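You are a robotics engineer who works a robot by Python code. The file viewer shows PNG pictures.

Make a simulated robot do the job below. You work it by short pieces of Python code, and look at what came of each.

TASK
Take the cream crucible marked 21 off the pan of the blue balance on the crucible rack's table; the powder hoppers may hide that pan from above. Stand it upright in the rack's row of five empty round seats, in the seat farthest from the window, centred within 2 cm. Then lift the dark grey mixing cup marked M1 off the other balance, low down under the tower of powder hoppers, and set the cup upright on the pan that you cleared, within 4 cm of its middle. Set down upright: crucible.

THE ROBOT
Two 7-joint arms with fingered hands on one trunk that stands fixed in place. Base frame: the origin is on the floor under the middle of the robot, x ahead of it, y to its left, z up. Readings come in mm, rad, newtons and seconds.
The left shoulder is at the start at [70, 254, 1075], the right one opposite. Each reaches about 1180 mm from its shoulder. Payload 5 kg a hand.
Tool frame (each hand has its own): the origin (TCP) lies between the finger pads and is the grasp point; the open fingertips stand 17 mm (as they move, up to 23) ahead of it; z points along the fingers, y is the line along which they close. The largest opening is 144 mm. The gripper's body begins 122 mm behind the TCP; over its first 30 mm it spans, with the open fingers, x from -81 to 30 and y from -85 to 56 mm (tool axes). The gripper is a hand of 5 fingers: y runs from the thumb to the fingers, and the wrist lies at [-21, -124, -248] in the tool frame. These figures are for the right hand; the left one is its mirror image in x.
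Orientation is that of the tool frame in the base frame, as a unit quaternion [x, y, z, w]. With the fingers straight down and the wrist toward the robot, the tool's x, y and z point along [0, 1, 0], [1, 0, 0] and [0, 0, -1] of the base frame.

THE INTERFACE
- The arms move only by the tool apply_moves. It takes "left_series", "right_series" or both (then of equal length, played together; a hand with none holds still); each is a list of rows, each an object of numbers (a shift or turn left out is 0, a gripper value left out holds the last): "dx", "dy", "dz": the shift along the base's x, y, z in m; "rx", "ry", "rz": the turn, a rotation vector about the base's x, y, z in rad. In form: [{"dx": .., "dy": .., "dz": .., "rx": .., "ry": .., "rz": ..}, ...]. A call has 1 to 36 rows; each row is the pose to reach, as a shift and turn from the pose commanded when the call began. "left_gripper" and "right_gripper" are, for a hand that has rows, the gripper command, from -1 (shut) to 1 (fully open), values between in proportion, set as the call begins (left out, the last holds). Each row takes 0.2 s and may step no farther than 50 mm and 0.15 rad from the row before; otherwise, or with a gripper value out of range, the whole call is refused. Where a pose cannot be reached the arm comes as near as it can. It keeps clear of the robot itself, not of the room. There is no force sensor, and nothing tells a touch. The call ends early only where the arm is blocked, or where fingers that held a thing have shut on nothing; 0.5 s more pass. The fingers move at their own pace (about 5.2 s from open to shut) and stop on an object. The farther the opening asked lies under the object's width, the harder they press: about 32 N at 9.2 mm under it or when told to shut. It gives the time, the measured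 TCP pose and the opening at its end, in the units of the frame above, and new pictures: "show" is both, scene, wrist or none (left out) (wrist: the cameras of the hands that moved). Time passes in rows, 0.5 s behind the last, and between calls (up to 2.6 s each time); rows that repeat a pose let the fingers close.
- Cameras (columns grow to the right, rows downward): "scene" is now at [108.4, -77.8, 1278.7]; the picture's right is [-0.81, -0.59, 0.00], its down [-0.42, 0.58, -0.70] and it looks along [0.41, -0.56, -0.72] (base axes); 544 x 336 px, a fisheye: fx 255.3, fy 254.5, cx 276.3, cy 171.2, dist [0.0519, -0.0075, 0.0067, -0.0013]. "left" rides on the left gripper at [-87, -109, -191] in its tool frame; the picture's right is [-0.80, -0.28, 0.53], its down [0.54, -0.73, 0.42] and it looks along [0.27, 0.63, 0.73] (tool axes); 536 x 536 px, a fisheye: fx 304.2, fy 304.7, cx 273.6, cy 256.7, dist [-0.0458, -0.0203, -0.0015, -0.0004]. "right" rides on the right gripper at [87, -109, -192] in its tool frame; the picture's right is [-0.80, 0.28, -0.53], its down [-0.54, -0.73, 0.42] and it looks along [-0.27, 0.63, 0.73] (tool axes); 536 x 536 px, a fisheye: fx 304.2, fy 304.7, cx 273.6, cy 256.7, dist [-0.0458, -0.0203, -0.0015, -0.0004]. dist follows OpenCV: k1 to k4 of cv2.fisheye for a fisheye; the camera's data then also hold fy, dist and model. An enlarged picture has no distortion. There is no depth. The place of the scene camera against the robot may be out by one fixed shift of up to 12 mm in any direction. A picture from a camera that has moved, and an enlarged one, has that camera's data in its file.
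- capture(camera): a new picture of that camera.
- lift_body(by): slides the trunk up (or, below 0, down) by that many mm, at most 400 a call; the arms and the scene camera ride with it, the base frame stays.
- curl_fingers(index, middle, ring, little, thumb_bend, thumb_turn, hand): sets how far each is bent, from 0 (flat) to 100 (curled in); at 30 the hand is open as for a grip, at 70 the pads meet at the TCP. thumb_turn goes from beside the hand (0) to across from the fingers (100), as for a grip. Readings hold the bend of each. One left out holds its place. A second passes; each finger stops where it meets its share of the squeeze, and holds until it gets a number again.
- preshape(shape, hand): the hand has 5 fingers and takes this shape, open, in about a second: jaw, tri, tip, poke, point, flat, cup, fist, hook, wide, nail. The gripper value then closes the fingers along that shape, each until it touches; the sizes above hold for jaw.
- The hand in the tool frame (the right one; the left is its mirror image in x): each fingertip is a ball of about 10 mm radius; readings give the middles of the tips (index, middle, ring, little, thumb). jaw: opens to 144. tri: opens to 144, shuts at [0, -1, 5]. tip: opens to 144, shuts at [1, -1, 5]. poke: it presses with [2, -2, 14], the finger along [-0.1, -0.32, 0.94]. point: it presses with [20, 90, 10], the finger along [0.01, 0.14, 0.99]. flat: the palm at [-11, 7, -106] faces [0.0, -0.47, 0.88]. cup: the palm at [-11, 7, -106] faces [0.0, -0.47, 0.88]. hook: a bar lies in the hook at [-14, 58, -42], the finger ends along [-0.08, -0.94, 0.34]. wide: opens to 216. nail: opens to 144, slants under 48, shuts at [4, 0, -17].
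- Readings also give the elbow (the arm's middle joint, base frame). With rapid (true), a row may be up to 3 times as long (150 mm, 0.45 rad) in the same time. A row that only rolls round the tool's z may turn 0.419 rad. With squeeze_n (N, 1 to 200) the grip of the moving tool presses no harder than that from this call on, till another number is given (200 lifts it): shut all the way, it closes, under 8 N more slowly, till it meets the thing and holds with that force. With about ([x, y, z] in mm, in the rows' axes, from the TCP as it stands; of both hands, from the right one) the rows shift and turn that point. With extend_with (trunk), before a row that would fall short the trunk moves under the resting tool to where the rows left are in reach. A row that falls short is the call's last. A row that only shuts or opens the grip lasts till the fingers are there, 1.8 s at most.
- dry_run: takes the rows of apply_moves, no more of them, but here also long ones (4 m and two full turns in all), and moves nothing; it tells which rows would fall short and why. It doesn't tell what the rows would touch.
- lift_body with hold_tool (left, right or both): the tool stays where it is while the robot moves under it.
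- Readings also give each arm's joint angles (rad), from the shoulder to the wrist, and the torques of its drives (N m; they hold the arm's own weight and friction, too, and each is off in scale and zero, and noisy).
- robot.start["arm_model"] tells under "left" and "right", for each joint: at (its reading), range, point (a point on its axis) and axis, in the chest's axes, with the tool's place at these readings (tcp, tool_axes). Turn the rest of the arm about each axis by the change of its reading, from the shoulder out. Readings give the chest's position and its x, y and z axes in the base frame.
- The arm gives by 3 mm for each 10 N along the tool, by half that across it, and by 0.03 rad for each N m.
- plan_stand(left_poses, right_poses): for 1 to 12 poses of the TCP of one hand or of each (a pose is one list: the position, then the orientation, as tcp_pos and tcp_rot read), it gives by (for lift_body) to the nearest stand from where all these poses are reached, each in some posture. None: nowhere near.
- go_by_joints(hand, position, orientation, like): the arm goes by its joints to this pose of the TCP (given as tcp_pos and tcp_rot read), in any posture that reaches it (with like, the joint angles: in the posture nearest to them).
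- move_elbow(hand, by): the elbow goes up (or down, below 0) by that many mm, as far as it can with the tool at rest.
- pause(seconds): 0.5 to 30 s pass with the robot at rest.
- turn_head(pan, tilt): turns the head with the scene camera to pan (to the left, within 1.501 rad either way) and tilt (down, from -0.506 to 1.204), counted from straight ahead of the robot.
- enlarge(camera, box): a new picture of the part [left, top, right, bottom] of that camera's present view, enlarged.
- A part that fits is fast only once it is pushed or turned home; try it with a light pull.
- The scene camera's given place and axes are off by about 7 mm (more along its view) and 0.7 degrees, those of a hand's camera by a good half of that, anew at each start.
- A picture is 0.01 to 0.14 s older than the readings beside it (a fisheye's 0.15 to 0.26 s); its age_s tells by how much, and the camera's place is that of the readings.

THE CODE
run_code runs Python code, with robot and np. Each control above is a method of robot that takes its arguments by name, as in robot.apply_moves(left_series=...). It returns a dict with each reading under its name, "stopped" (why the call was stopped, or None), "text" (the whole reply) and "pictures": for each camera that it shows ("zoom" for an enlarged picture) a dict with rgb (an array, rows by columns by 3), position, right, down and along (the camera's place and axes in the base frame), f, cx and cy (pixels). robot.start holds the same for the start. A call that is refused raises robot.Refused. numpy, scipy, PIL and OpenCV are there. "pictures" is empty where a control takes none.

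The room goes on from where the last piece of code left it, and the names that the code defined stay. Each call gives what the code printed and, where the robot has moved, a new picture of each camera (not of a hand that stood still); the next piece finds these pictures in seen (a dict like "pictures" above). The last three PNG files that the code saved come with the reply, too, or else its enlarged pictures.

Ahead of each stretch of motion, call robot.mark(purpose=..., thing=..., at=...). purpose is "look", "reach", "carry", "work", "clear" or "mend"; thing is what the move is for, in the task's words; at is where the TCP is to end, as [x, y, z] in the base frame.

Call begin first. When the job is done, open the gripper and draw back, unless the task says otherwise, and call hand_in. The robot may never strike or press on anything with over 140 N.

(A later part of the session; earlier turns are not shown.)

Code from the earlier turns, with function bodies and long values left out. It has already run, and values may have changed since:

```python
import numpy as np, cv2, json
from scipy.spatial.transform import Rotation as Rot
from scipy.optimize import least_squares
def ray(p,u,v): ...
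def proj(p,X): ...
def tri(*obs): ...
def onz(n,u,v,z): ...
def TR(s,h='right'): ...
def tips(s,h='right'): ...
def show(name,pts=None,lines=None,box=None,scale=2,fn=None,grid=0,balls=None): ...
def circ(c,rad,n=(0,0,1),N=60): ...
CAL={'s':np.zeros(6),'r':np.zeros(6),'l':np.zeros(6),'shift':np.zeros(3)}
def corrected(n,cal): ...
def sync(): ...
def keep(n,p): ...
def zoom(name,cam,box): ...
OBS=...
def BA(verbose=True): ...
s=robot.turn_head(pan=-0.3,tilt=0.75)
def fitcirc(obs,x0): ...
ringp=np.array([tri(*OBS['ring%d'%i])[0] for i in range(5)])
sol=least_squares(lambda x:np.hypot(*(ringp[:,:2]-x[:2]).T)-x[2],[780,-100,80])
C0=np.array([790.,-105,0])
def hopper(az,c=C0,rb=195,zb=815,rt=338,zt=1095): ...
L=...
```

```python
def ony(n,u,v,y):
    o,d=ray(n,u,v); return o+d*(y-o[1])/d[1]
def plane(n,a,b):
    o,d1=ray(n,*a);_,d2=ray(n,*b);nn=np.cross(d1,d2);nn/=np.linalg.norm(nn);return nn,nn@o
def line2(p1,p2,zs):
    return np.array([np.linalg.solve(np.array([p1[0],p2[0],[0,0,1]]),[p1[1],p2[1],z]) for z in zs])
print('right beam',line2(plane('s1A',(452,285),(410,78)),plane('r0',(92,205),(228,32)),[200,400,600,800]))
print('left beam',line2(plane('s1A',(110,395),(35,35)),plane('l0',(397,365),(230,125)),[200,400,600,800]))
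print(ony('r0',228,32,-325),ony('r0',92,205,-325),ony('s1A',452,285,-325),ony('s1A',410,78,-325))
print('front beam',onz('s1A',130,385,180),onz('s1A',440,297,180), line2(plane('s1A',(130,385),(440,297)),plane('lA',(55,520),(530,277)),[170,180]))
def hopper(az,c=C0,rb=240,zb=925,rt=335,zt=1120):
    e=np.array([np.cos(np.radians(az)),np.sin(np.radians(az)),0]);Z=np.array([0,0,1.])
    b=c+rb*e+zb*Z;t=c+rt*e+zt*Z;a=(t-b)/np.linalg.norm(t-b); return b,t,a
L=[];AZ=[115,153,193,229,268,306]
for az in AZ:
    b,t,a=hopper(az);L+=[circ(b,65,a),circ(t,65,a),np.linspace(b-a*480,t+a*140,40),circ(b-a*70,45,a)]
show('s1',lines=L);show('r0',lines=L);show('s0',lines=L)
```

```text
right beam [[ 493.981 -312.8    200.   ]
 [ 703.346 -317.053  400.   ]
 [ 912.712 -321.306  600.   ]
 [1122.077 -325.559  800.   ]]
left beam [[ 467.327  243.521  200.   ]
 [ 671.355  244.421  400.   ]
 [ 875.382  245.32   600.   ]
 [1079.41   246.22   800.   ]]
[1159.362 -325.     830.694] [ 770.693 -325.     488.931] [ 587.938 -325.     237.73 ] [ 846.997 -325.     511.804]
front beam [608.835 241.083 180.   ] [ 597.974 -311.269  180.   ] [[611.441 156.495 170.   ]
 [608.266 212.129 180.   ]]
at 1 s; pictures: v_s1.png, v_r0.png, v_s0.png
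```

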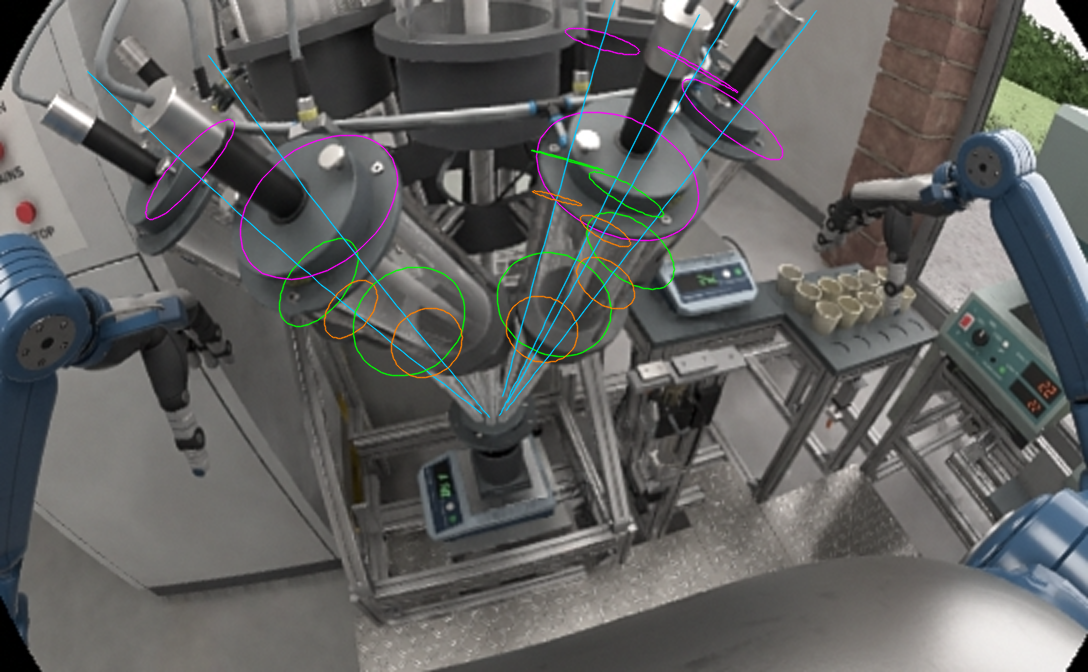

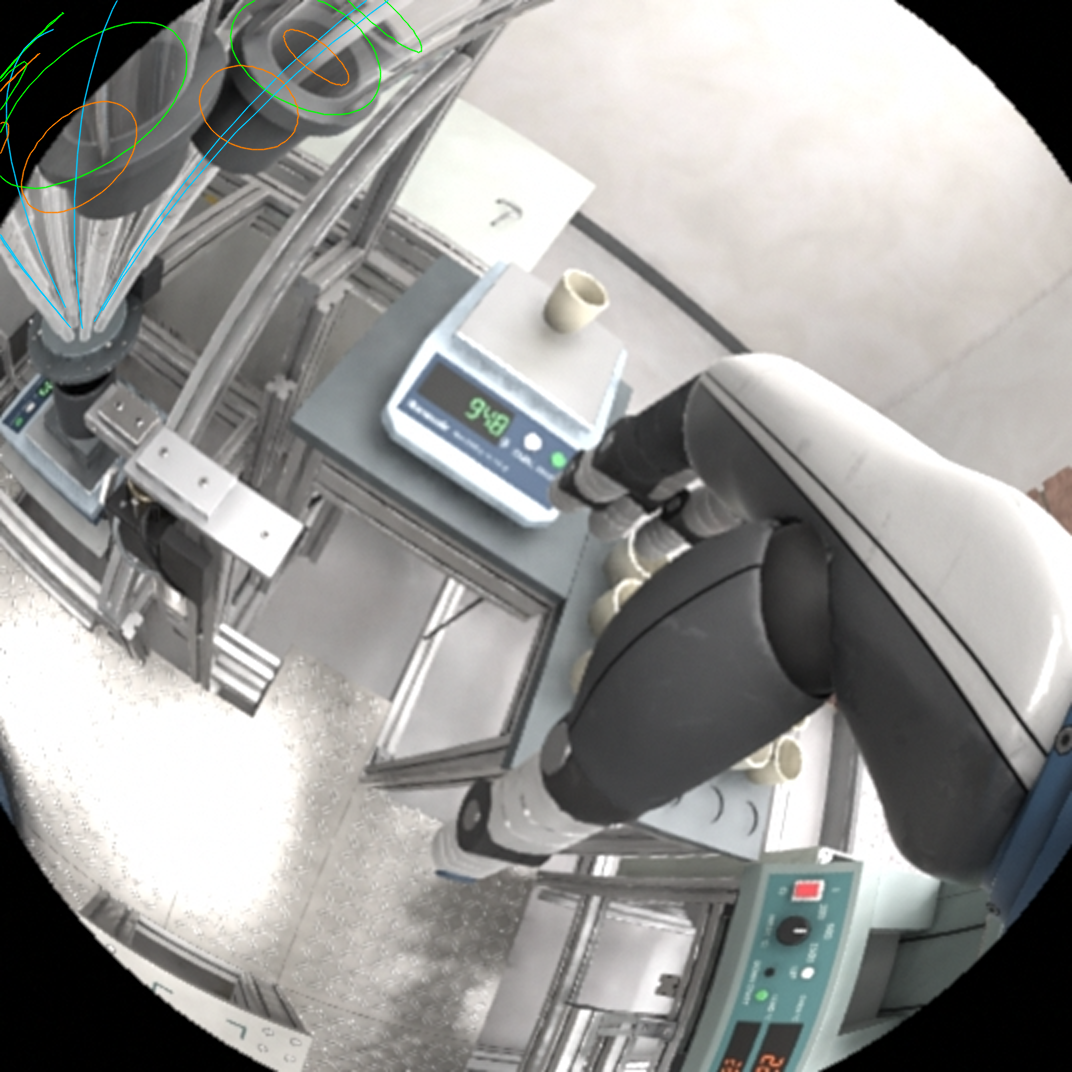

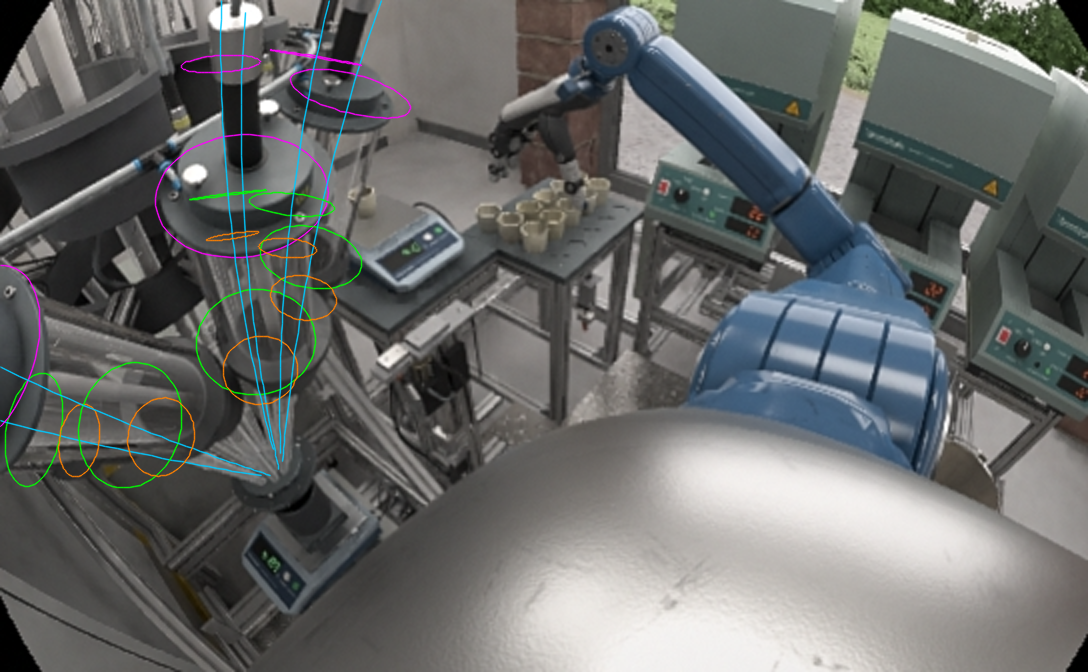

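```python
print('furnace switch',tri(('rD',392,514),('sG',146,318),('s1',483,160)))
AM=robot.start['arm_model']
def fk(q,h='right',chest=np.array([2.,0,1075])):
    m=AM[h];pts=np.array(m['point'],float);ax=np.array(m['axis'],float);tcp=np.array(m['tcp'],float);R=np.array(m['tool_axes'],float).T
    for i in range(7):
        Q=cv2.Rodrigues(ax[i]/np.linalg.norm(ax[i])*(q[i]-m['at'][i]))[0];o=pts[i].copy()
        pts[i+1:]=(pts[i+1:]-o)@Q.T+o;ax[i+1:]=ax[i+1:]@Q.T;tcp=Q@(tcp-o)+o;R=Q@R
    return pts+chest,ax,tcp+chest,R
def ik(p,R,q0,h='right',chest=np.array([2.,0,1075]),it=40):
    q=np.array(q0,float);lo,hi=np.array(AM[h]['range']).T
    for k in range(it):
        pts,ax,t,Rc=fk(q,h,chest);e=np.r_[(p-t)/300,Rot.from_matrix(R@Rc.T).as_rotvec()]
        if np.linalg.norm(e)<1e-3:break
        J=np.vstack([np.cross(ax,t-pts).T/300,ax.T])
        dq=J.T@np.linalg.solve(J@J.T+1e-3*np.eye(6),e)
        sat=((q<=lo)&(dq<0))|((q>=hi)&(dq>0))
        if sat.any():
            J[:,sat]=0;dq=J.T@np.linalg.solve(J@J.T+1e-3*np.eye(6),e)
        q=np.clip(q+dq*min(1,0.3/np.abs(dq).max()),lo,hi)
    return q,np.linalg.norm(e)
def ori(yaw,pitch,roll=0):
    a,p=np.radians([yaw,pitch]);z=np.array([np.cos(p)*np.cos(a),np.cos(p)*np.sin(a),-np.sin(p)]);y=np.array([np.sin(a),-np.cos(a),0]);x=np.cross(y,z)
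    return np.stack([x,y,z],1)@Rot.from_rotvec([0,0,np.radians(roll)]).as_matrix()
CAPS=[];BOX=[]
for az in [118,156,194,227,265,303]:
    b,t,a=hopper(az,rb=232,zb=905,rt=333,zt=1112)
    CAPS+=[('hop%d'%az,b,t+a*20,70),('hopb%d'%az,b-a*50,b,50),('mot%d'%az,t,t+a*260,28),('tube%d'%az,b-a*470,b,16)]
CAPS+=[('beamR',np.array([588,-325,225.]),np.array([1159,-325,850.]),35),('beamL',np.array([588,250,225.]),np.array([1159,250,850.]),35),('beamF',np.array([600,-350,165.]),np.array([600,290,165.]),30)]
BOX+=[('post',[595,-535,0],[665,-320,682]),('table',[790,-797,0],[1170,-450,567]),('rack',[595,-1170,0],[910,-795,567]),('ubal',[835,-730,560],[1120,-530,640]),('upan',[928,-720,560],[1108,-540,659]),('lbal',[685,-205,150],[885,80,230]),('lpan',[696,-194,150],[875,-14,245]),('furn',[-600,-1500,0],[600,-1060,1300]),('crucs',[685,-1160,560],[890,-819,625])]
def dist_env(X):
    out={}
    for n,a,b,r in CAPS:
        d=b-a;t=np.clip((X-a)@d/(d@d),0,1);out[n]=np.linalg.norm(X-a-np.outer(t,d),axis=1)-r
    for n,lo,hi in BOX:
        out[n]=np.linalg.norm(np.maximum(np.maximum(lo-X,X-hi),0),axis=1)
    out['ring']=np.hypot(np.maximum(np.hypot(X[:,0]-790.5,X[:,1]+105)-94,0),np.maximum(np.abs(X[:,2]-472)-14,0))
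    return out
HANDS=[([87,-109,-192],28),([60,-115,-205],28),([-21,-80,-190],40),([0,-30,-140],35),([-45,-30,-140],37),([5,15,-115],28),([-50,15,-115],30),([0,-55,-95],28),([0,-75,-45],16),([0,-83,3],12),([9,60,-65],18),([-60,60,-75],18),([9,82,5],14),([-39,83,0],14),([-61,80,-27],14)]
def spheres(q,h='right',chest=np.array([2.,0,1075])):
    pts,ax,t,R=fk(q,h,chest);X=[];r=[];nm=[]
    for s_ in np.linspace(0,1,8): X.append(pts[1]+(pts[3]-pts[1])*s_);r.append(72);nm.append('upper')
    for s_ in np.linspace(0,1,4): X.append(pts[3]+(pts[4]-pts[3])*s_);r.append(58);nm.append('fore')
    for s_ in np.linspace(0,1,7): X.append(pts[4]+(pts[5]-pts[4])*s_);r.append(50);nm.append('fore')
    for i,(c,rr) in enumerate(HANDS):
        c=np.array(c,float)*([1,1,1] if h=='right' else [-1,1,1]);X.append(t+R@c);r.append(rr);nm.append('cam' if i<2 else 'hand%d'%i)
    return np.array(X),np.array(r),nm
def clear(q,h='right',chest=np.array([2.,0,1075]),k=2):
    X,r,nm=spheres(q,h,chest);D=dist_env(X);o=sorted((round(float((d-r).min())),n,nm[int((d-r).argmin())]) for n,d in D.items());return o[:k]
q0=np.array(s['right_joint angles'])
print(fk(q0)[2],clear(q0),clear(np.array(s['left_joint angles']),'left'))
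from scipy.spatial.transform import Slerp, RotationSpline
from scipy.interpolate import PchipInterpolator, CubicSpline
def path(wps,step=35,astep=0.11,ease=(True,True),n=None):
    # wps: list of (p,R); smooth spline, eased at ends
    ps=np.array([w[0] for w in wps],float);Rs=Rot.from_matrix([w[1] for w in wps])
    seg=[max(np.linalg.norm(ps[i+1]-ps[i])/step,(Rs[i+1]*Rs[i].inv()).magnitude()/astep,0.05) for i in range(len(ps)-1)]
    T=np.r_[0,np.cumsum(seg)];fp=PchipInterpolator(T,ps)
    rv=(Rs*Rs[len(ps)//2].inv()).as_rotvec();fr=PchipInterpolator(T,rv)
    fR=lambda t:Rot.from_rotvec(fr(t))*Rs[len(ps)//2]
    tt=np.linspace(0,T[-1],400);pp=fp(tt);RR=fR(tt)
    ds=np.maximum(np.linalg.norm(np.diff(pp,axis=0),axis=1)/step,(RR[1:]*RR[:-1].inv()).magnitude()/astep);Sx=np.r_[0,np.cumsum(ds+1e-9)]
    N=n or int(np.ceil(Sx[-1]+1.0*sum(ease)))
    w=np.ones(N)
    if ease[0]: w[:2]*=[0.35,0.7][:N]
    if ease[1]: w[::-1][:2]*=[0.3,0.65][:N]
    u=np.cumsum(w)/w.sum()*Sx[-1];t=np.interp(u,Sx,tt)
    return [(fp(x),fR(x).as_matrix()) for x in t]
def rows(poses,p0,R0):
    o=[]
    for p,R in poses:
        d=(p-p0)/1000;r=Rot.from_matrix(R@R0.T).as_rotvec();o.append(dict(zip(['dx','dy','dz','rx','ry','rz'],map(float,np.r_[d,r]))))
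    return o
def sim(poses,q,chest=np.array([2.,0,1075]),every=2,h='right'):
    for i,(p,R) in enumerate(poses):
        q,e=ik(p,R,q,h,chest)
        if every and (i%every==0 or i==len(poses)-1): print(i,p.round(),q.round(2),round(e,3),fk(q,h,chest)[0][3].round(),clear(q,h,chest))
    return q
p0,R0=TR(s)
Rg=ori(20,45);pg=np.array([1052,-630,706.])
pre=pg-Rg[:,2]*110
pl=path([(p0,R0),(np.array([760,-700,845.]),Slerp([0,1],Rot.from_matrix([R0,Rg]))(0.6).as_matrix()),(pre,Rg),(pg,Rg)])
qg=sim(pl,q0)
d=robot.dry_run(right_series=rows(pl,p0,R0));print(d['text'],d.keys())
```

```text
furnace switch (array([  549.924, -1169.917,   655.176]), [2.2, 4.0, 4.6])
[ 549.121 -641.382  881.953] [(140, 'hop227', 'cam'), (177, 'mot227', 'cam')] [(32, 'hop118', 'hand5'), (51, 'hop156', 'cam')]
0 [ 559. -648.  879.] [-0.24  1.16  0.7   1.98  1.24 -1.46  0.16] 0.001 [  56. -691.  908.] [(142, 'hop227', 'cam'), (179, 'mot227', 'cam')]
2 [ 597. -667.  875.] [-0.19  1.17  0.63  1.9   1.2  -1.37  0.29] 0.0 [  67. -692.  909.] [(147, 'hop227', 'cam'), (186, 'mot227', 'cam')]
4 [ 646. -685.  867.] [-0.11  1.19  0.5   1.82  1.14 -1.24  0.49] 0.0 [  83. -693.  914.] [(158, 'hop227', 'cam'), (181, 'hop265', 'cam')]
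6 [ 701. -696.  857.] [ 0.03  1.21  0.3   1.73  1.06 -1.12  0.72] 0.0 [ 108. -694.  921.] [(150, 'hop265', 'cam'), (174, 'hop227', 'cam')]
8 [ 764. -700.  844.] [ 0.26  1.16  0.06  1.64  0.92 -1.06  0.95] 0.0 [ 151. -683.  906.] [(122, 'hop265', 'cam'), (164, 'mot265', 'cam')]
10 [ 829. -693.  831.] [ 0.45  1.02 -0.07  1.55  0.71 -1.07  1.16] 0.0 [ 208. -651.  868.] [(101, 'hop265', 'cam'), (143, 'mot265', 'cam')]
12 [ 894. -679.  815.] [ 0.58  0.87 -0.13  1.43  0.51 -1.07  1.34] 0.0 [ 268. -606.  839.] [(95, 'hop265', 'cam'), (130, 'upan', 'hand13')]
14 [ 957. -663.  794.] [ 0.7   0.73 -0.19  1.27  0.35 -1.03  1.45] 0.0 [ 324. -560.  829.] [(98, 'upan', 'hand13'), (105, 'hop265', 'cam')]
16 [1012. -646.  757.] [ 0.81  0.63 -0.24  1.06  0.27 -0.92  1.45] 0.0 [ 371. -521.  836.] [(58, 'upan', 'hand13'), (76, 'ubal', 'hand13')]
18 [1046. -633.  714.] [ 0.88  0.55 -0.28  0.86  0.22 -0.79  1.45] 0.0 [ 402. -490.  844.] [(14, 'upan', 'hand13'), (33, 'ubal', 'hand13')]
19 [1052. -630.  706.] [ 0.89  0.54 -0.28  0.82  0.21 -0.77  1.45] 0.001 [ 408. -484.  846.] [(5, 'upan', 'hand13'), (24, 'ubal', 'hand13')]
every row is in reach
right fingertips at the last pose, as now bent (base frame): [[1088.0, -702.0, 710.0], [1072.0, -708.0, 691.0], [1053.0, -716.0, 679.0], [1020.0, -725.0, 682.0], [1024.0, -550.0, 704.0]] dict_keys(['stopped', 'text', 'every row is in reach', 'right fingertips at the last pose, as now bent (base frame)', 'pictures'])
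at 1 s; pictures: scene
```

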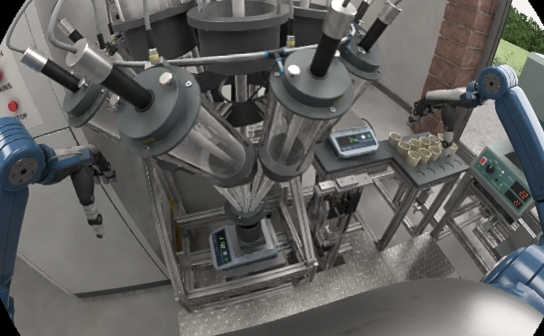

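```python
Rg=ori(20,50);pg=np.array([1053,-630,706.])
pre=pg-Rg[:,2]*85
CMD=[np.array(s['right_tcp_pos'],float),Rot.from_quat([0.70711,0.70711,0,0]).as_matrix()]
def brief(s):
    print({k:s[k] for k in s if k.startswith('right') or k in('stopped','time_s','chest position','trunk travel left (down, up)')})
    print('clear',clear(np.array(s['right_joint angles']),'right',np.array(s['chest position']),3))
def go(poses,grip=None,**kw):
    global s
    a=dict(right_series=rows(poses,*CMD),**kw)
    if grip is not None:a['right_gripper']=grip
    s=robot.apply_moves(**a)
    if s['stopped']: print('STOPPED',s['text']); CMD[:]=TR(s)
    else: CMD[:]=poses[-1]
    p,R=TR(s);print('err',p-poses[-1][0],Rot.from_matrix(R@poses[-1][1].T).as_rotvec());brief(s);return s
p0,R0=CMD
pl=path([(p0,R0),(np.array([770,-700,848.]),Slerp([0,1],Rot.from_matrix([R0,Rg]))(0.6).as_matrix()),(pre,Rg)],step=40,astep=0.125)
sim(pl+[(pg,Rg)],q0,every=3)
print(robot.dry_run(right_series=rows(pl+[(pg,Rg)],*CMD))['text'])
robot.mark(purpose='reach',thing='cream crucible marked 21',at=pg.tolist())
s=robot.preshape(shape='tri',hand='right');brief(s)
go(pl,grip=0.4)
```

```text
0 [ 561. -649.  879.] [-0.24  1.16  0.7   1.97  1.24 -1.46  0.17] 0.0 [  57. -692.  910.] [(140, 'hop227', 'cam'), (178, 'mot227', 'cam')]
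3 [ 640. -681.  871.] [-0.12  1.22  0.5   1.83  1.16 -1.26  0.46] 0.0 [  83. -698.  929.] [(149, 'hop227', 'cam'), (177, 'hop265', 'cam')]
6 [ 745. -699.  853.] [ 0.26  1.28 -0.02  1.66  1.01 -1.05  0.91] 0.0 [ 139. -701.  954.] [(118, 'hop265', 'cam'), (160, 'mot265', 'cam')]
9 [ 860. -692.  824.] [ 0.61  1.   -0.23  1.45  0.68 -1.1   1.17] 0.0 [ 246. -643.  883.] [(92, 'hop265', 'cam'), (134, 'mot265', 'cam')]
12 [ 969. -662.  784.] [ 0.8   0.75 -0.32  1.18  0.39 -1.05  1.39] 0.0 [ 344. -564.  857.] [(93, 'upan', 'hand13'), (102, 'hop265', 'fore')]
15 [1053. -630.  706.] [ 0.96  0.55 -0.39  0.77  0.24 -0.83  1.45] 0.0 [ 421. -486.  869.] [(8, 'upan', 'hand13'), (27, 'ubal', 'hand13')]
every row is in reach
right fingertips at the last pose, as now bent (base frame): [[1089.0, -702.0, 709.0], [1072.0, -709.0, 692.0], [1052.0, -717.0, 682.0], [1019.0, -726.0, 687.0], [1025.0, -550.0, 704.0]]
{'stopped': None, 'time_s': 2.3, 'right_tcp_pos': [551.7, -643.6, 879.6], 'right_tcp_rot': [0.708, 0.706, 0.0, -0.001], 'right_gripper_width': 142.1, 'right_shape': 'tri', 'right_bend': [31.0, 30.0, 94.0, 93.0, 31.0, 97.0], 'right_fingertips': [[12.7, 81.4, 4.9], [-13.2, 82.2, 5.9], [-35.9, -10.7, -75.9], [-51.5, -12.0, -80.3], [0.0, -82.4, 3.8]], 'right_joint angles': [-0.251, 1.155, 0.728, 2.005, 1.248, -1.491, 0.143], 'right_joint torques': [14.74, 32.5, 14.33, 4.27, -0.11, 2.51, 0.33], 'right_elbow': [54.9, -690.7, 906.4], 'trunk travel left (down, up)': [-173.0, 767.0], 'chest position': [1.4, -1.1, 1075.4]}
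clear [(141, 'hop227', 'cam'), (178, 'mot227', 'cam'), (205, 'hop265', 'hand10')]
err [-1.958  0.287  2.086] [-0.002  0.006 -0.   ]
{'stopped': None, 'time_s': 6.5, 'right_tcp_pos': [999.7, -648.4, 773.2], 'right_tcp_rot': [0.926, 0.163, 0.334, -0.059], 'right_gripper_width': 99.9, 'right_shape': 'tri', 'right_bend': [42.0, 42.0, 95.0, 96.0, 43.0, 99.0], 'right_fingertips': [[12.6, 60.6, 6.2], [-13.0, 60.4, 5.4], [-34.8, -10.7, -76.9], [-51.6, -12.3, -87.3], [0.4, -61.0, 3.8]], 'right_joint angles': [0.846, 0.672, -0.304, 1.1, 0.3, -1.042, 1.436], 'right_joint torques': [43.48, 17.11, 8.89, 15.31, -1.06, 2.72, 0.13], 'right_elbow': [371.4, -537.3, 854.0], "right joints allow a turn about the tool's z of": [1.047, -0.873], 'trunk travel left (down, up)': [-173.0, 767.0], 'chest position': [3.1, -0.1, 1074.2]}
clear [(82, 'upan', 'hand13'), (89, 'hop265', 'fore'), (100, 'ubal', 'hand13')]
at 7 s; pictures: scene, right
```

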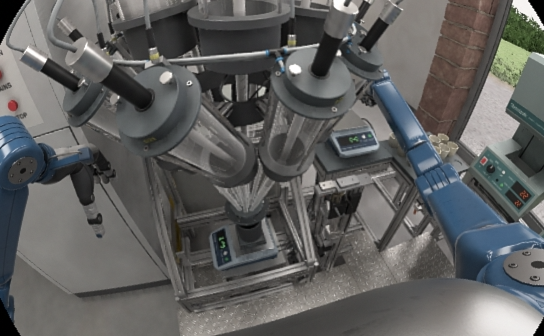

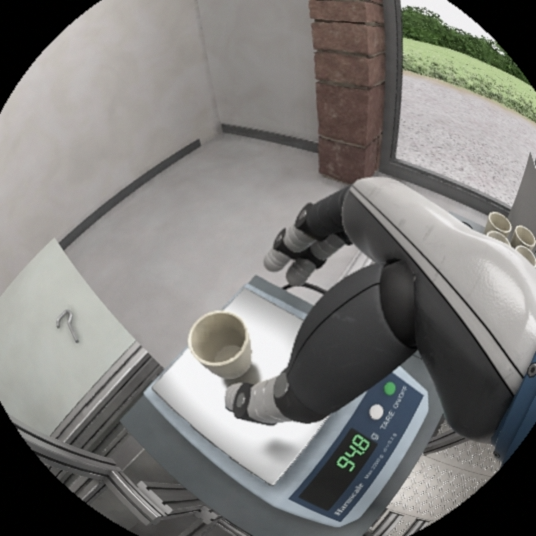

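```python
keep('r1',seen['right'])
zoom('r1A','right',[140,270,310,440]);zoom('r1B','right',[250,350,430,530])
panU=np.array([[929,-540,659],[931,-719.5,659],[1107,-719,659],[1106,-540,659],[929,-540,659]],float)
show('r1A',lines=[circ([1054.6,-629.3,720.3],30.4)],pts=panU,grid=50);show('r1B',pts=list(panU)+[tri(*OBS['ugreen'])[0],tri(*OBS['uwhite'])[0]],grid=50)
```

```text
at 7 s; pictures: v_r1A.png, v_r1B.png
```

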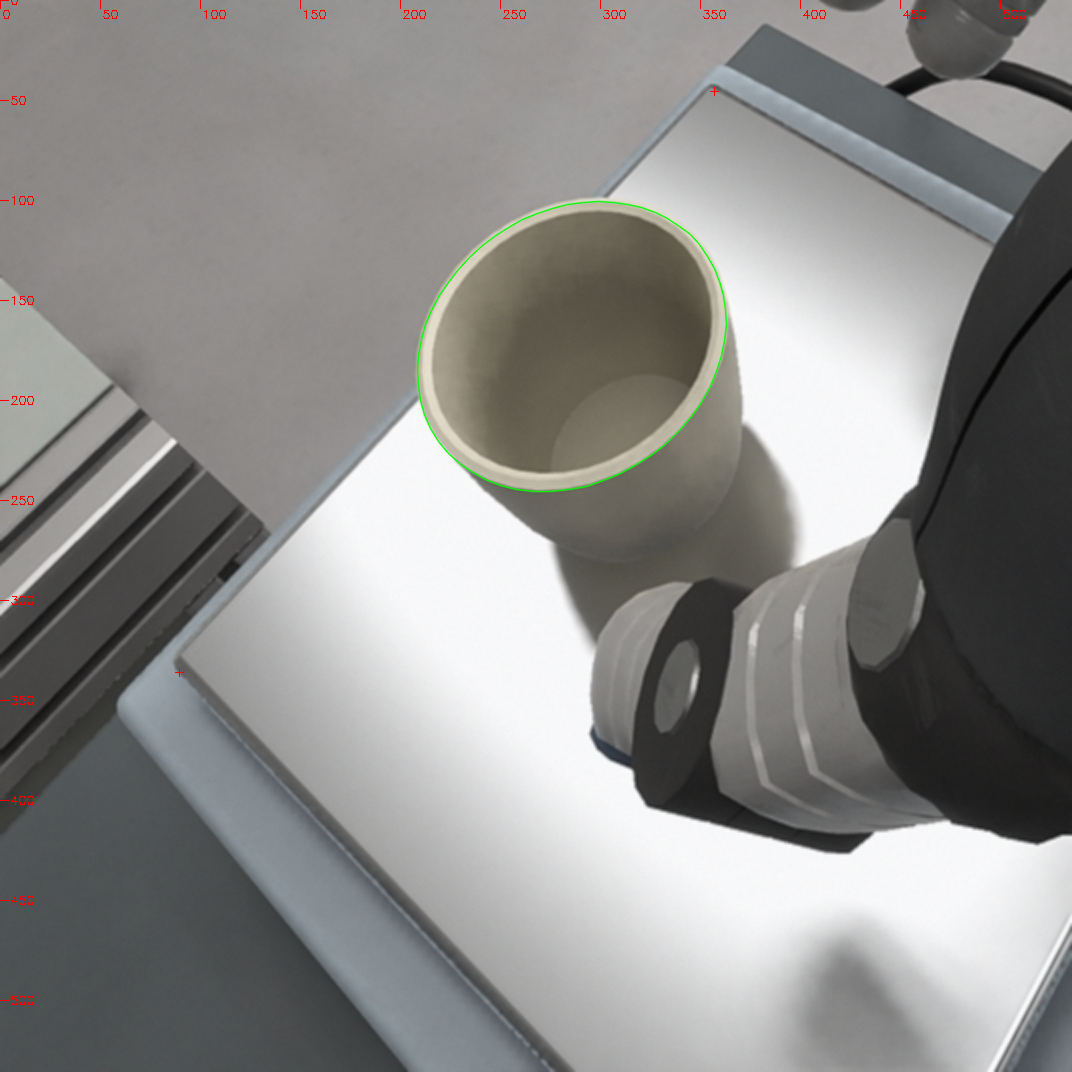

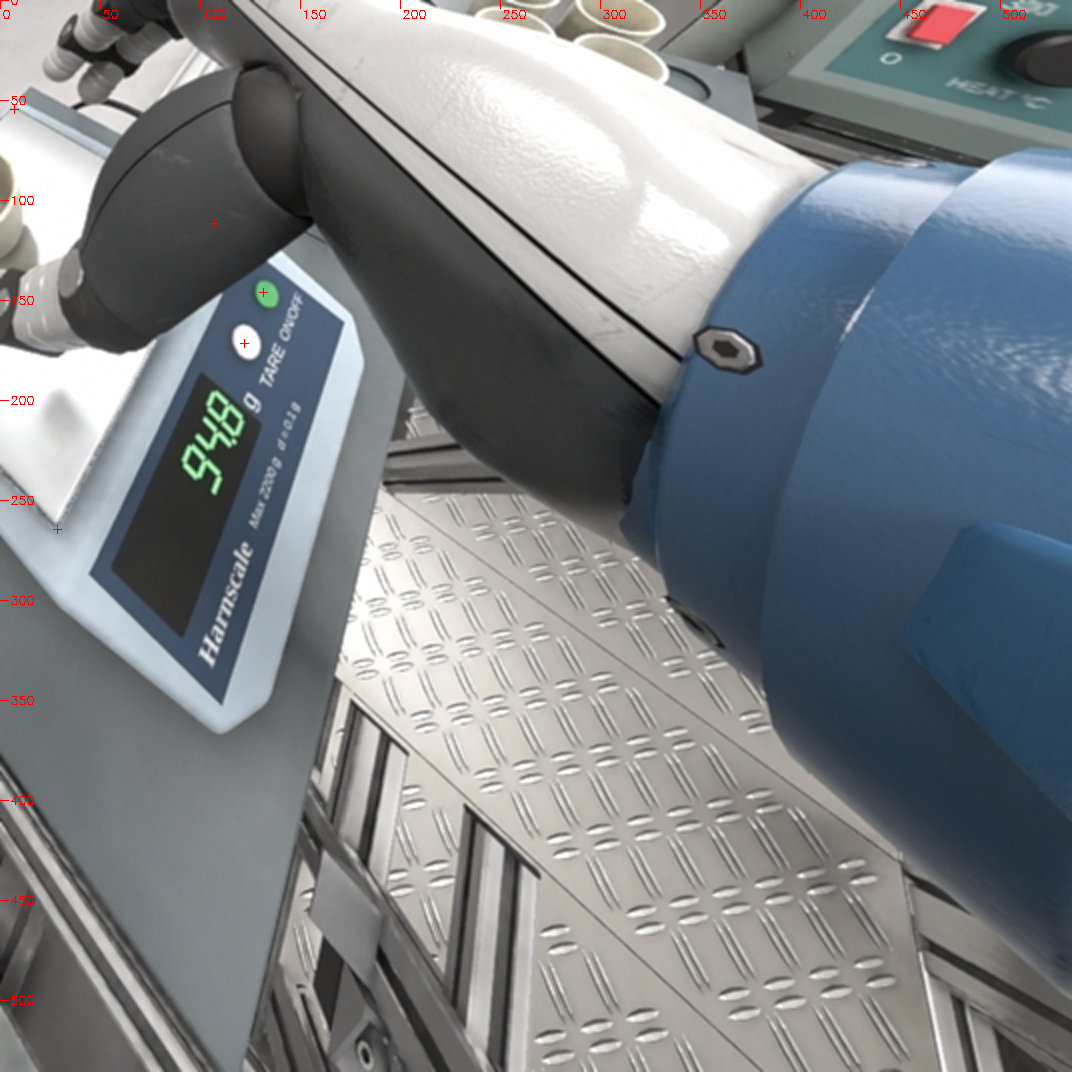

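```python
OBS['ugreen'].append(('r1B',133,146.5));OBS['uwhite'].append(('r1B',123,170.5));OBS['upan3'].append(('r1A',357,42));OBS['upan2'].append(('r1B',29,262));OBS['upan4']=[('r1A',87,331),('rG',36,119.5)]
BA(False);print(CAL);print([ (k,tri(*OBS[k])) for k in ['upan1','upan2','upan3','upan4','seat4','seat5','lpan1','lpan2']])
pg=np.array([1052.5,-630.6,704.5])
go(path([tuple(CMD),(pg,Rg)],step=25))
go([tuple(CMD)],grip=-1,squeeze_n=12)
```

```text
{'s': array([-0.248,  6.888, -8.19 , -0.002,  0.004, -0.003]), 'r': array([ 1.863, -2.652,  2.041,  0.001, -0.   ,  0.004]), 'l': array([ 0.941,  0.919, -3.615,  0.003, -0.001,  0.001]), 'shift': array([-1.895,  2.762, -4.714])}
[('upan1', (array([ 930.737, -720.005,  658.043]), [0.2, 0.2])), ('upan2', (array([ 929.385, -540.95 ,  658.702]), [0.2, 0.6, 0.4])), ('upan3', (array([1107.91 , -720.285,  658.618]), [1.2, 1.0, 0.2])), ('upan4', (array([1108.54 , -540.929,  658.206]), [0.5, 0.5])), ('seat4', (array([  643.89 , -1057.891,   568.02 ]), [0.3, 0.3])), ('seat5', (array([  644.485, -1128.265,   567.392]), [0.2, 0.2])), ('lpan1', (array([696.363, -14.898, 243.481]), [0.5, 0.6, 0.1])), ('lpan2', (array([ 696.527, -193.794,  243.772]), [0.4, 0.8, 1.0]))]
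err [-1.3  0.8  1.1] [ 0.001  0.002 -0.   ]
{'stopped': None, 'time_s': 8.1, 'right_tcp_pos': [1051.2, -629.8, 705.6], 'right_tcp_rot': [0.926, 0.163, 0.336, -0.06], 'right_gripper_width': 99.9, 'right_shape': 'tri', 'right_bend': [42.0, 42.0, 95.0, 96.0, 43.0, 99.0], 'right_fingertips': [[12.6, 60.6, 6.2], [-13.0, 60.4, 5.4], [-34.8, -10.7, -76.9], [-51.6, -12.3, -87.3], [0.4, -61.0, 3.8]], 'right_joint angles': [0.934, 0.546, -0.339, 0.815, 0.218, -0.855, 1.435], 'right_joint torques': [47.7, 13.56, 5.09, 17.06, -0.94, 2.52, 0.15], 'right_elbow': [416.1, -486.4, 860.5], "right joints allow a turn about the tool's z of": [0.524, -0.698], 'trunk travel left (down, up)': [-173.0, 767.0], 'chest position': [3.5, -0.0, 1074.2]}
clear [(15, 'upan', 'hand13'), (34, 'ubal', 'hand13'), (92, 'hop265', 'fore')]
err [-1.4  0.7  1.6] [-0.001  0.002 -0.001]
{'stopped': None, 'time_s': 10.8, 'right_tcp_pos': [1051.1, -629.9, 706.1], 'right_tcp_rot': [0.926, 0.163, 0.336, -0.059], 'right_gripper_width': 48.8, 'right_shape': 'tri', 'right_bend': [56.0, 57.0, 98.0, 100.0, 55.0, 100.0], 'right_fingertips': [[11.1, 33.4, 5.8], [-13.0, 32.5, 5.7], [-35.3, -9.0, -86.0], [-50.7, -9.2, -94.3], [0.6, -38.1, 3.8]], 'right_joint angles': [0.932, 0.546, -0.339, 0.817, 0.215, -0.855, 1.44], 'right_joint torques': [48.25, 13.42, 5.57, 16.36, -0.91, 2.67, 0.16], 'right_elbow': [416.2, -486.5, 857.9], "right joints allow a turn about the tool's z of": [0.524, -0.698], 'trunk travel left (down, up)': [-173.0, 767.0], 'chest position': [3.4, -0.0, 1074.2]}
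clear [(15, 'upan', 'hand13'), (34, 'ubal', 'hand13'), (92, 'hop265', 'fore')]
at 11 s; pictures: scene, right
```

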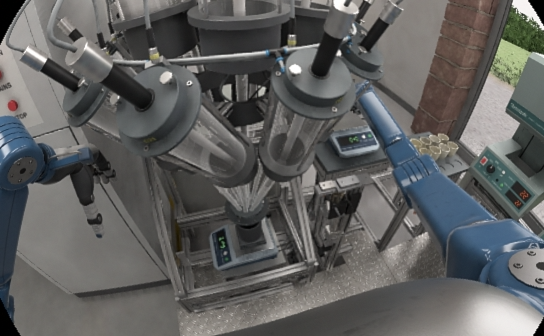

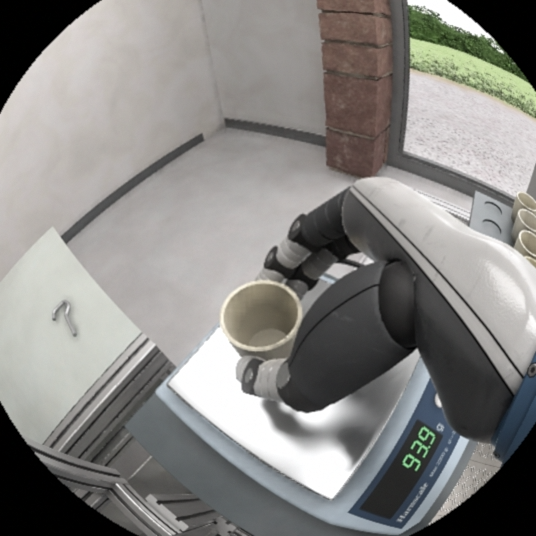

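```python
zoom('r2A','right',[195,250,335,390]);sG=s
show('r2A',lines=[circ([1055.3,-630,720.3],30.4)],grid=50)
for u,v in [(301.5,368)]: print('seat',onz('sC',u,v,567.7),onz('s1E',196.5,344,567.7))
Rs_=ori(0,50);ps_=np.array([642.,-850,610])
pl=path([tuple(CMD),(pg+[-8,-3,42],Rg),(np.array([850,-750,755.]),ori(10,50)),(np.array([665,-840,715.]),ori(1,50)),(ps_+[-4,0,55],Rs_)],step=42)
sim(pl+[(ps_,Rs_)],np.array(s['right_joint angles']))
print(robot.dry_run(right_series=rows(pl+[(ps_,Rs_)],*CMD))['text'])
```

```text
seat [ 644.394 -849.118  567.7  ] [ 646.206 -850.917  567.7  ]
0 [1051. -631.  719.] [ 0.95  0.55 -0.34  0.8   0.22 -0.86  1.42] 0.0 [ 420. -486.  867.] [(21, 'upan', 'hand13'), (40, 'ubal', 'hand13')]
2 [1008. -654.  751.] [ 0.86  0.64 -0.3   1.02  0.26 -0.99  1.45] 0.0 [ 381. -523.  851.] [(57, 'upan', 'hand13'), (73, 'ubal', 'hand13')]
4 [ 938. -698.  754.] [ 0.69  0.75 -0.22  1.23  0.28 -1.07  1.53] 0.0 [ 318. -566.  830.] [(81, 'upan', 'hand9'), (91, 'ubal', 'hand13')]
6 [ 867. -741.  755.] [ 0.52  0.86 -0.13  1.39  0.31 -1.13  1.61] 0.0 [ 254. -603.  823.] [(91, 'crucs', 'hand13'), (101, 'ubal', 'hand9')]
8 [ 793. -780.  751.] [ 0.3   0.95  0.01  1.53  0.35 -1.15  1.7 ] 0.0 [ 184. -634.  827.] [(87, 'crucs', 'hand13'), (108, 'ubal', 'hand9')]
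10 [ 720. -816.  737.] [ 0.04  1.01  0.19  1.63  0.37 -1.14  1.77] 0.0 [ 114. -652.  833.] [(73, 'crucs', 'hand13'), (131, 'rack', 'hand13')]
12 [ 653. -845.  701.] [-0.2   0.97  0.37  1.69  0.34 -1.09  1.81] 0.0 [  53. -647.  822.] [(65, 'crucs', 'hand13'), (95, 'rack', 'hand13')]
14 [ 638. -850.  665.] [-0.24  0.93  0.37  1.67  0.3  -1.03  1.82] 0.0 [  39. -637.  807.] [(42, 'crucs', 'hand12'), (59, 'rack', 'hand13')]
15 [ 642. -850.  610.] [-0.2   0.88  0.31  1.59  0.24 -0.95  1.84] 0.0 [  45. -622.  787.] [(4, 'rack', 'hand13'), (19, 'crucs', 'hand12')]
every row is in reach
right fingertips at the last pose, as now bent (base frame): [[654.0, -883.0, 614.0], [635.0, -882.0, 598.0], [559.0, -839.0, 654.0], [541.0, -839.0, 650.0], [643.0, -811.0, 608.0]]
at 11 s; pictures: scene, v_r2A.png
```

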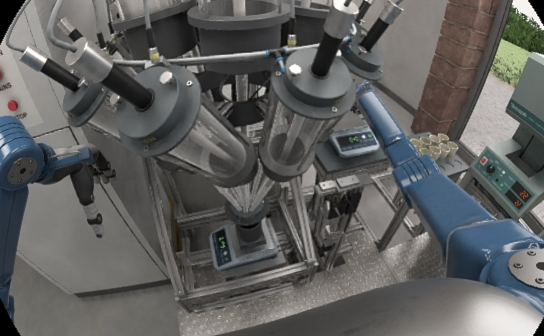

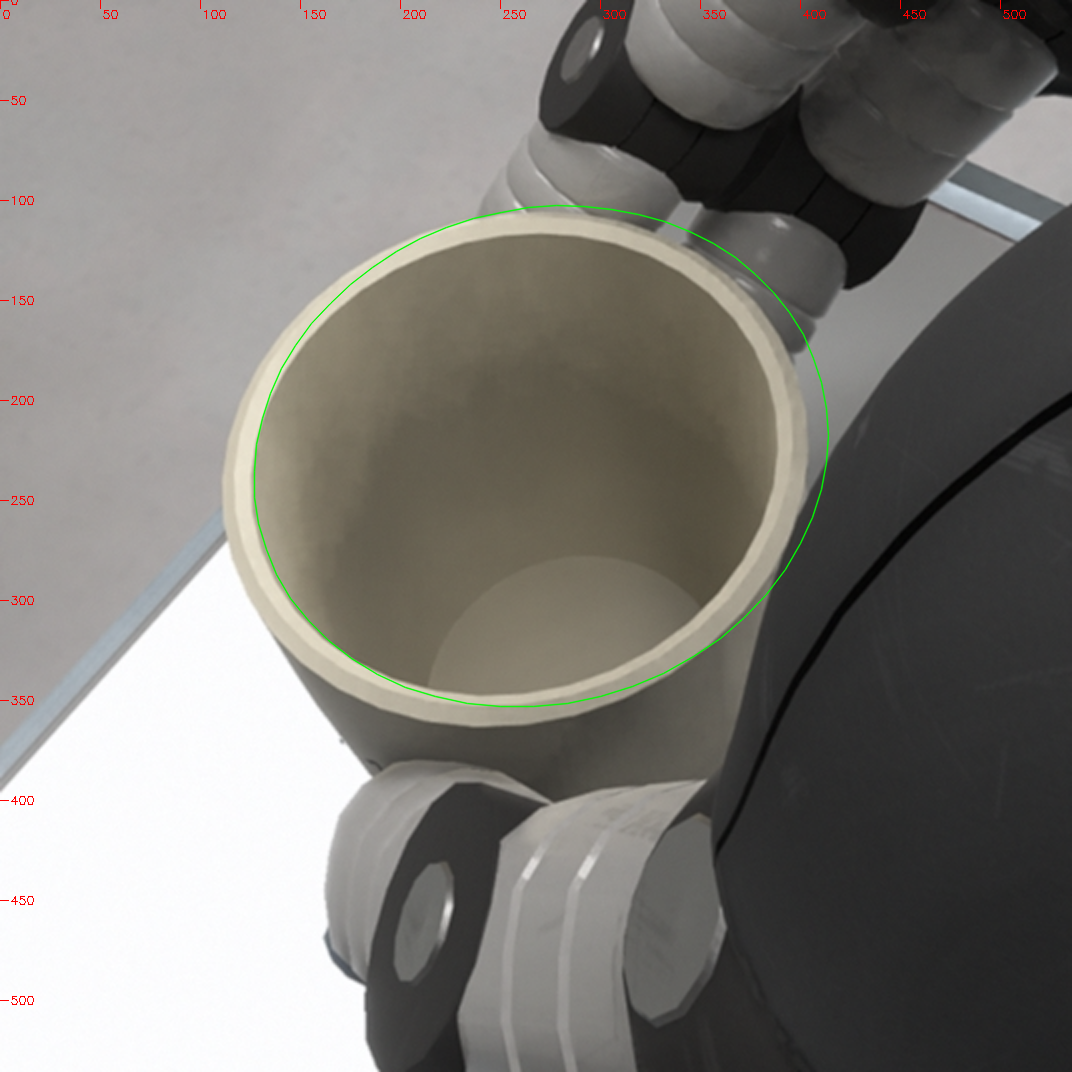

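```python
rim2=[('r2A',111,240),('r2A',150,158),('r2A',265,106),('r2A',365,138),('r2A',403.5,225),('r2A',350,326),('r2A',245,363),('r2A',150,328)]
cr=fitcirc(rim2,[1055,-630,720,30]);print(cr)
sol=least_squares(lambda x:[np.hypot(*(onz(*o,720.3)[:2]-x[:2]))-x[2] for o in rim2],[1055,-630,30]);print(sol.x)
pG,RG=TR(sG);rim_t=RG.T@(np.r_[sol.x[:2],720.3]-pG);up_t=RG.T@[0,0,1];print(rim_t,up_t)
robot.mark(purpose='carry',thing='cream crucible marked 21',at=ps_.tolist())
go(pl)
```

```text
(array([ 962.464, -549.401,  909.295,    0.   ]), array([ 0., -0.,  0.,  0., -0.,  0.,  0., -0.]))
[1056.564 -627.459   30.861]
[13.686 -0.426 -7.069] [ 0.641  0.    -0.767]
err [-3.1  0.2  0.2] [ 0.004  0.005 -0.001]
{'stopped': None, 'time_s': 15.0, 'right_tcp_pos': [634.9, -849.8, 665.2], 'right_tcp_rot': [0.941, -0.001, 0.34, -0.002], 'right_gripper_width': 48.2, 'right_shape': 'tri', 'right_bend': [56.0, 57.0, 100.0, 100.0, 55.0, 100.0], 'right_fingertips': [[11.1, 33.4, 5.8], [-12.1, 32.5, 6.1], [-36.3, -6.6, -92.9], [-51.6, -7.8, -100.2], [0.6, -38.1, 3.8]], 'right_joint angles': [-0.239, 0.922, 0.393, 1.681, 0.305, -1.049, 1.801], 'right_joint torques': [15.46, 35.69, 15.05, 11.84, -1.86, 2.02, 0.22], 'right_elbow': [37.5, -632.9, 804.4], "right joints allow a turn about the tool's z of": [2.094, -6.283], 'trunk travel left (down, up)': [-173.0, 767.0], 'chest position': [3.2, -1.4, 1075.0]}
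clear [(46, 'crucs', 'hand12'), (63, 'rack', 'hand13'), (113, 'furn', 'hand13')]
at 15 s; pictures: scene, right
```

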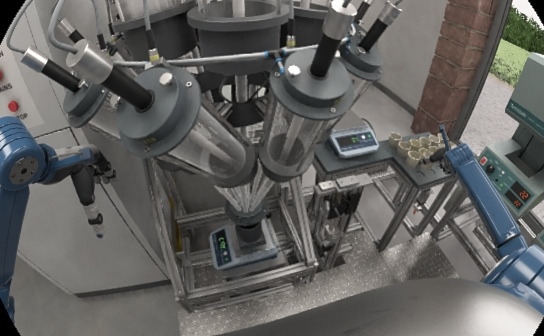

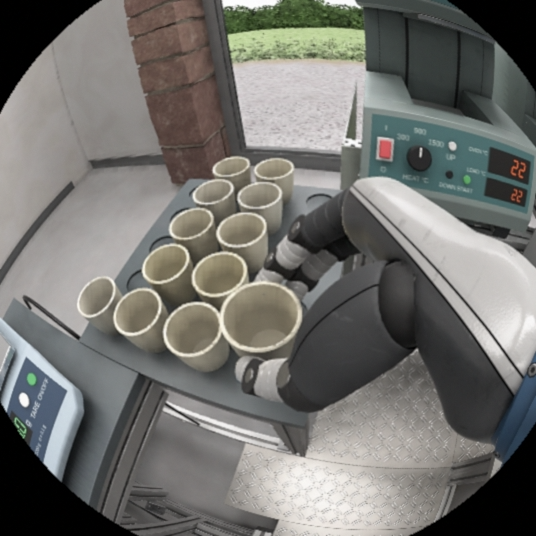

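```python
keep('r3',seen['right'])
zoom('r3A','right',[130,240,330,440]);zoom('s3A','scene',[400,130,470,200])
p,R=TR(s);rim=p+R@rim_t;up=R@up_t;print(rim,up,rim-62*up)
Ls=[circ(rim,30.8,up),circ(rim-62*up,20,up),circ([645.3,-850,567.7],23.5),circ([715.3,-850,624.5],30.8),circ([785.3,-850,624.5],30.8),circ([715.3,-920,624.5],30.8),np.linspace([595,-797,567.7],[908,-796,567.7],30)]
show('r3A',lines=Ls,grid=50);show('s3A',lines=Ls,grid=50)
```

```text
[ 640.907 -849.44   679.386] [ 0.003 -0.005  1.   ] [ 640.742 -849.148  617.387]
at 15 s; pictures: v_r3A.png, v_s3A.png
```

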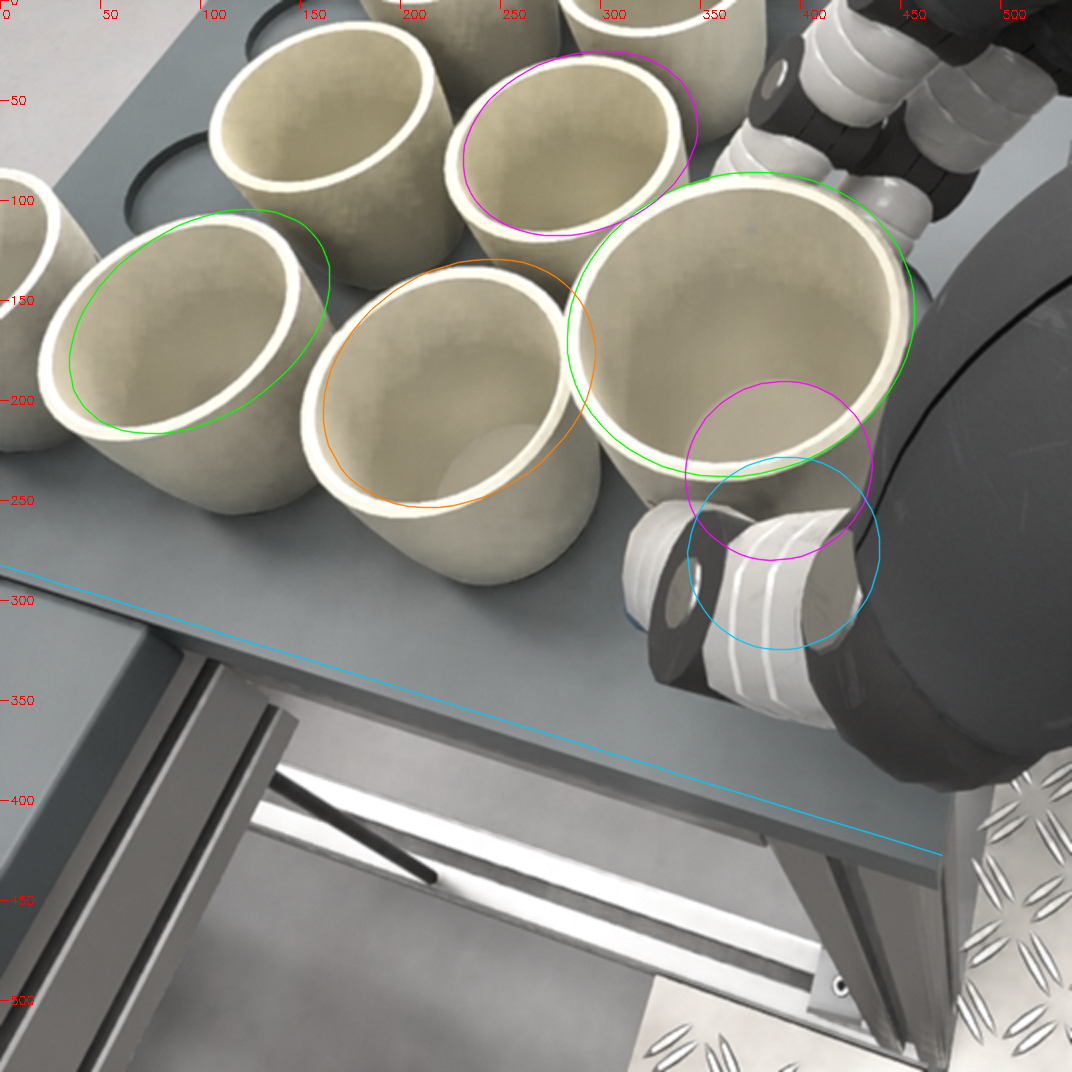

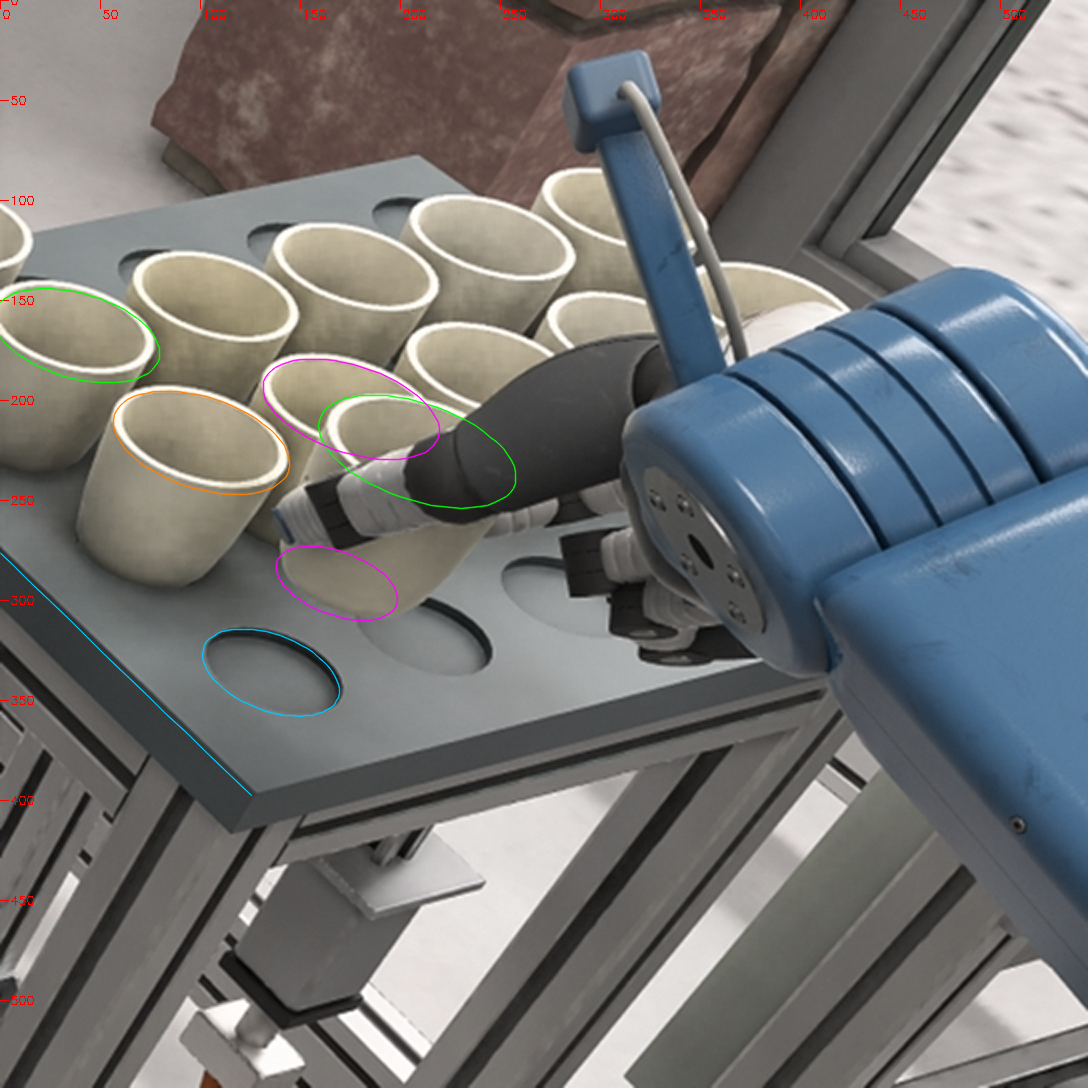

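```python
c,e=tri(('r3A',470,432),('s3A',126,398));print(c,e,tri(('r3A',73,311),('s1E',58,266)))
seat=c+(onz('s3A',135,335.5,c[2])-onz('s3A',126,398,c[2]));print('seat',seat)
tgt=np.array([645.6,-848.8,562.5])
assert np.linalg.norm(seat[:2]-tgt[:2])<3 and abs(seat[2]-567)<3
bot=rim-62*up
pt=CMD[0]+(tgt-bot)+[-0.8,0,0];print(pt)
go(path([tuple(CMD),(pt+[0,0,20],Rs_),(pt,Rs_)],step=14))
zoom('s4A','scene',[400,130,470,200]);zoom('r4A','right',[130,240,330,440])
p,R=TR(s);rim=p+R@rim_t;up=R@up_t;print(rim,up,rim-62*up)
show('s4A',lines=[circ(rim,30.5,up),circ([645.3,-850,567.7],23.5)],grid=50);show('r4A',lines=[circ(rim,30.5,up)],grid=50)
```

```text
[ 594.225 -795.531  568.664] [0.8, 0.8] (array([ 790.477, -793.598,  569.455]), [1.2, 1.2])
seat [ 645.151 -848.566  568.664]
[ 642.058 -849.652  610.113]
err [-1.258  1.152  0.887] [0.002 0.    0.001]
{'stopped': None, 'time_s': 16.6, 'right_tcp_pos': [640.8, -848.5, 611.0], 'right_tcp_rot': [0.94, 0.0, 0.342, -0.001], 'right_gripper_width': 48.2, 'right_shape': 'tri', 'right_bend': [56.0, 57.0, 100.0, 100.0, 55.0, 100.0], 'right_fingertips': [[11.1, 33.4, 5.8], [-12.1, 32.5, 6.1], [-36.3, -6.6, -92.9], [-51.6, -7.8, -100.2], [0.6, -38.1, 3.8]], 'right_joint angles': [-0.206, 0.869, 0.328, 1.607, 0.237, -0.963, 1.822], 'right_joint torques': [15.82, 34.14, 14.6, 12.3, -1.88, 2.09, 0.26], 'right_elbow': [41.8, -619.3, 780.4], "right joints allow a turn about the tool's z of": [2.793, -6.283], 'trunk travel left (down, up)': [-173.0, 767.0], 'chest position': [3.2, -1.4, 1074.6]}
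clear [(8, 'rack', 'hand13'), (19, 'crucs', 'hand12'), (115, 'furn', 'hand13')]
[ 646.743 -848.097  625.211] [-0.002 -0.002  1.   ] [ 646.854 -847.964  563.212]
at 17 s; pictures: scene, right, v_s4A.png, v_r4A.png
```

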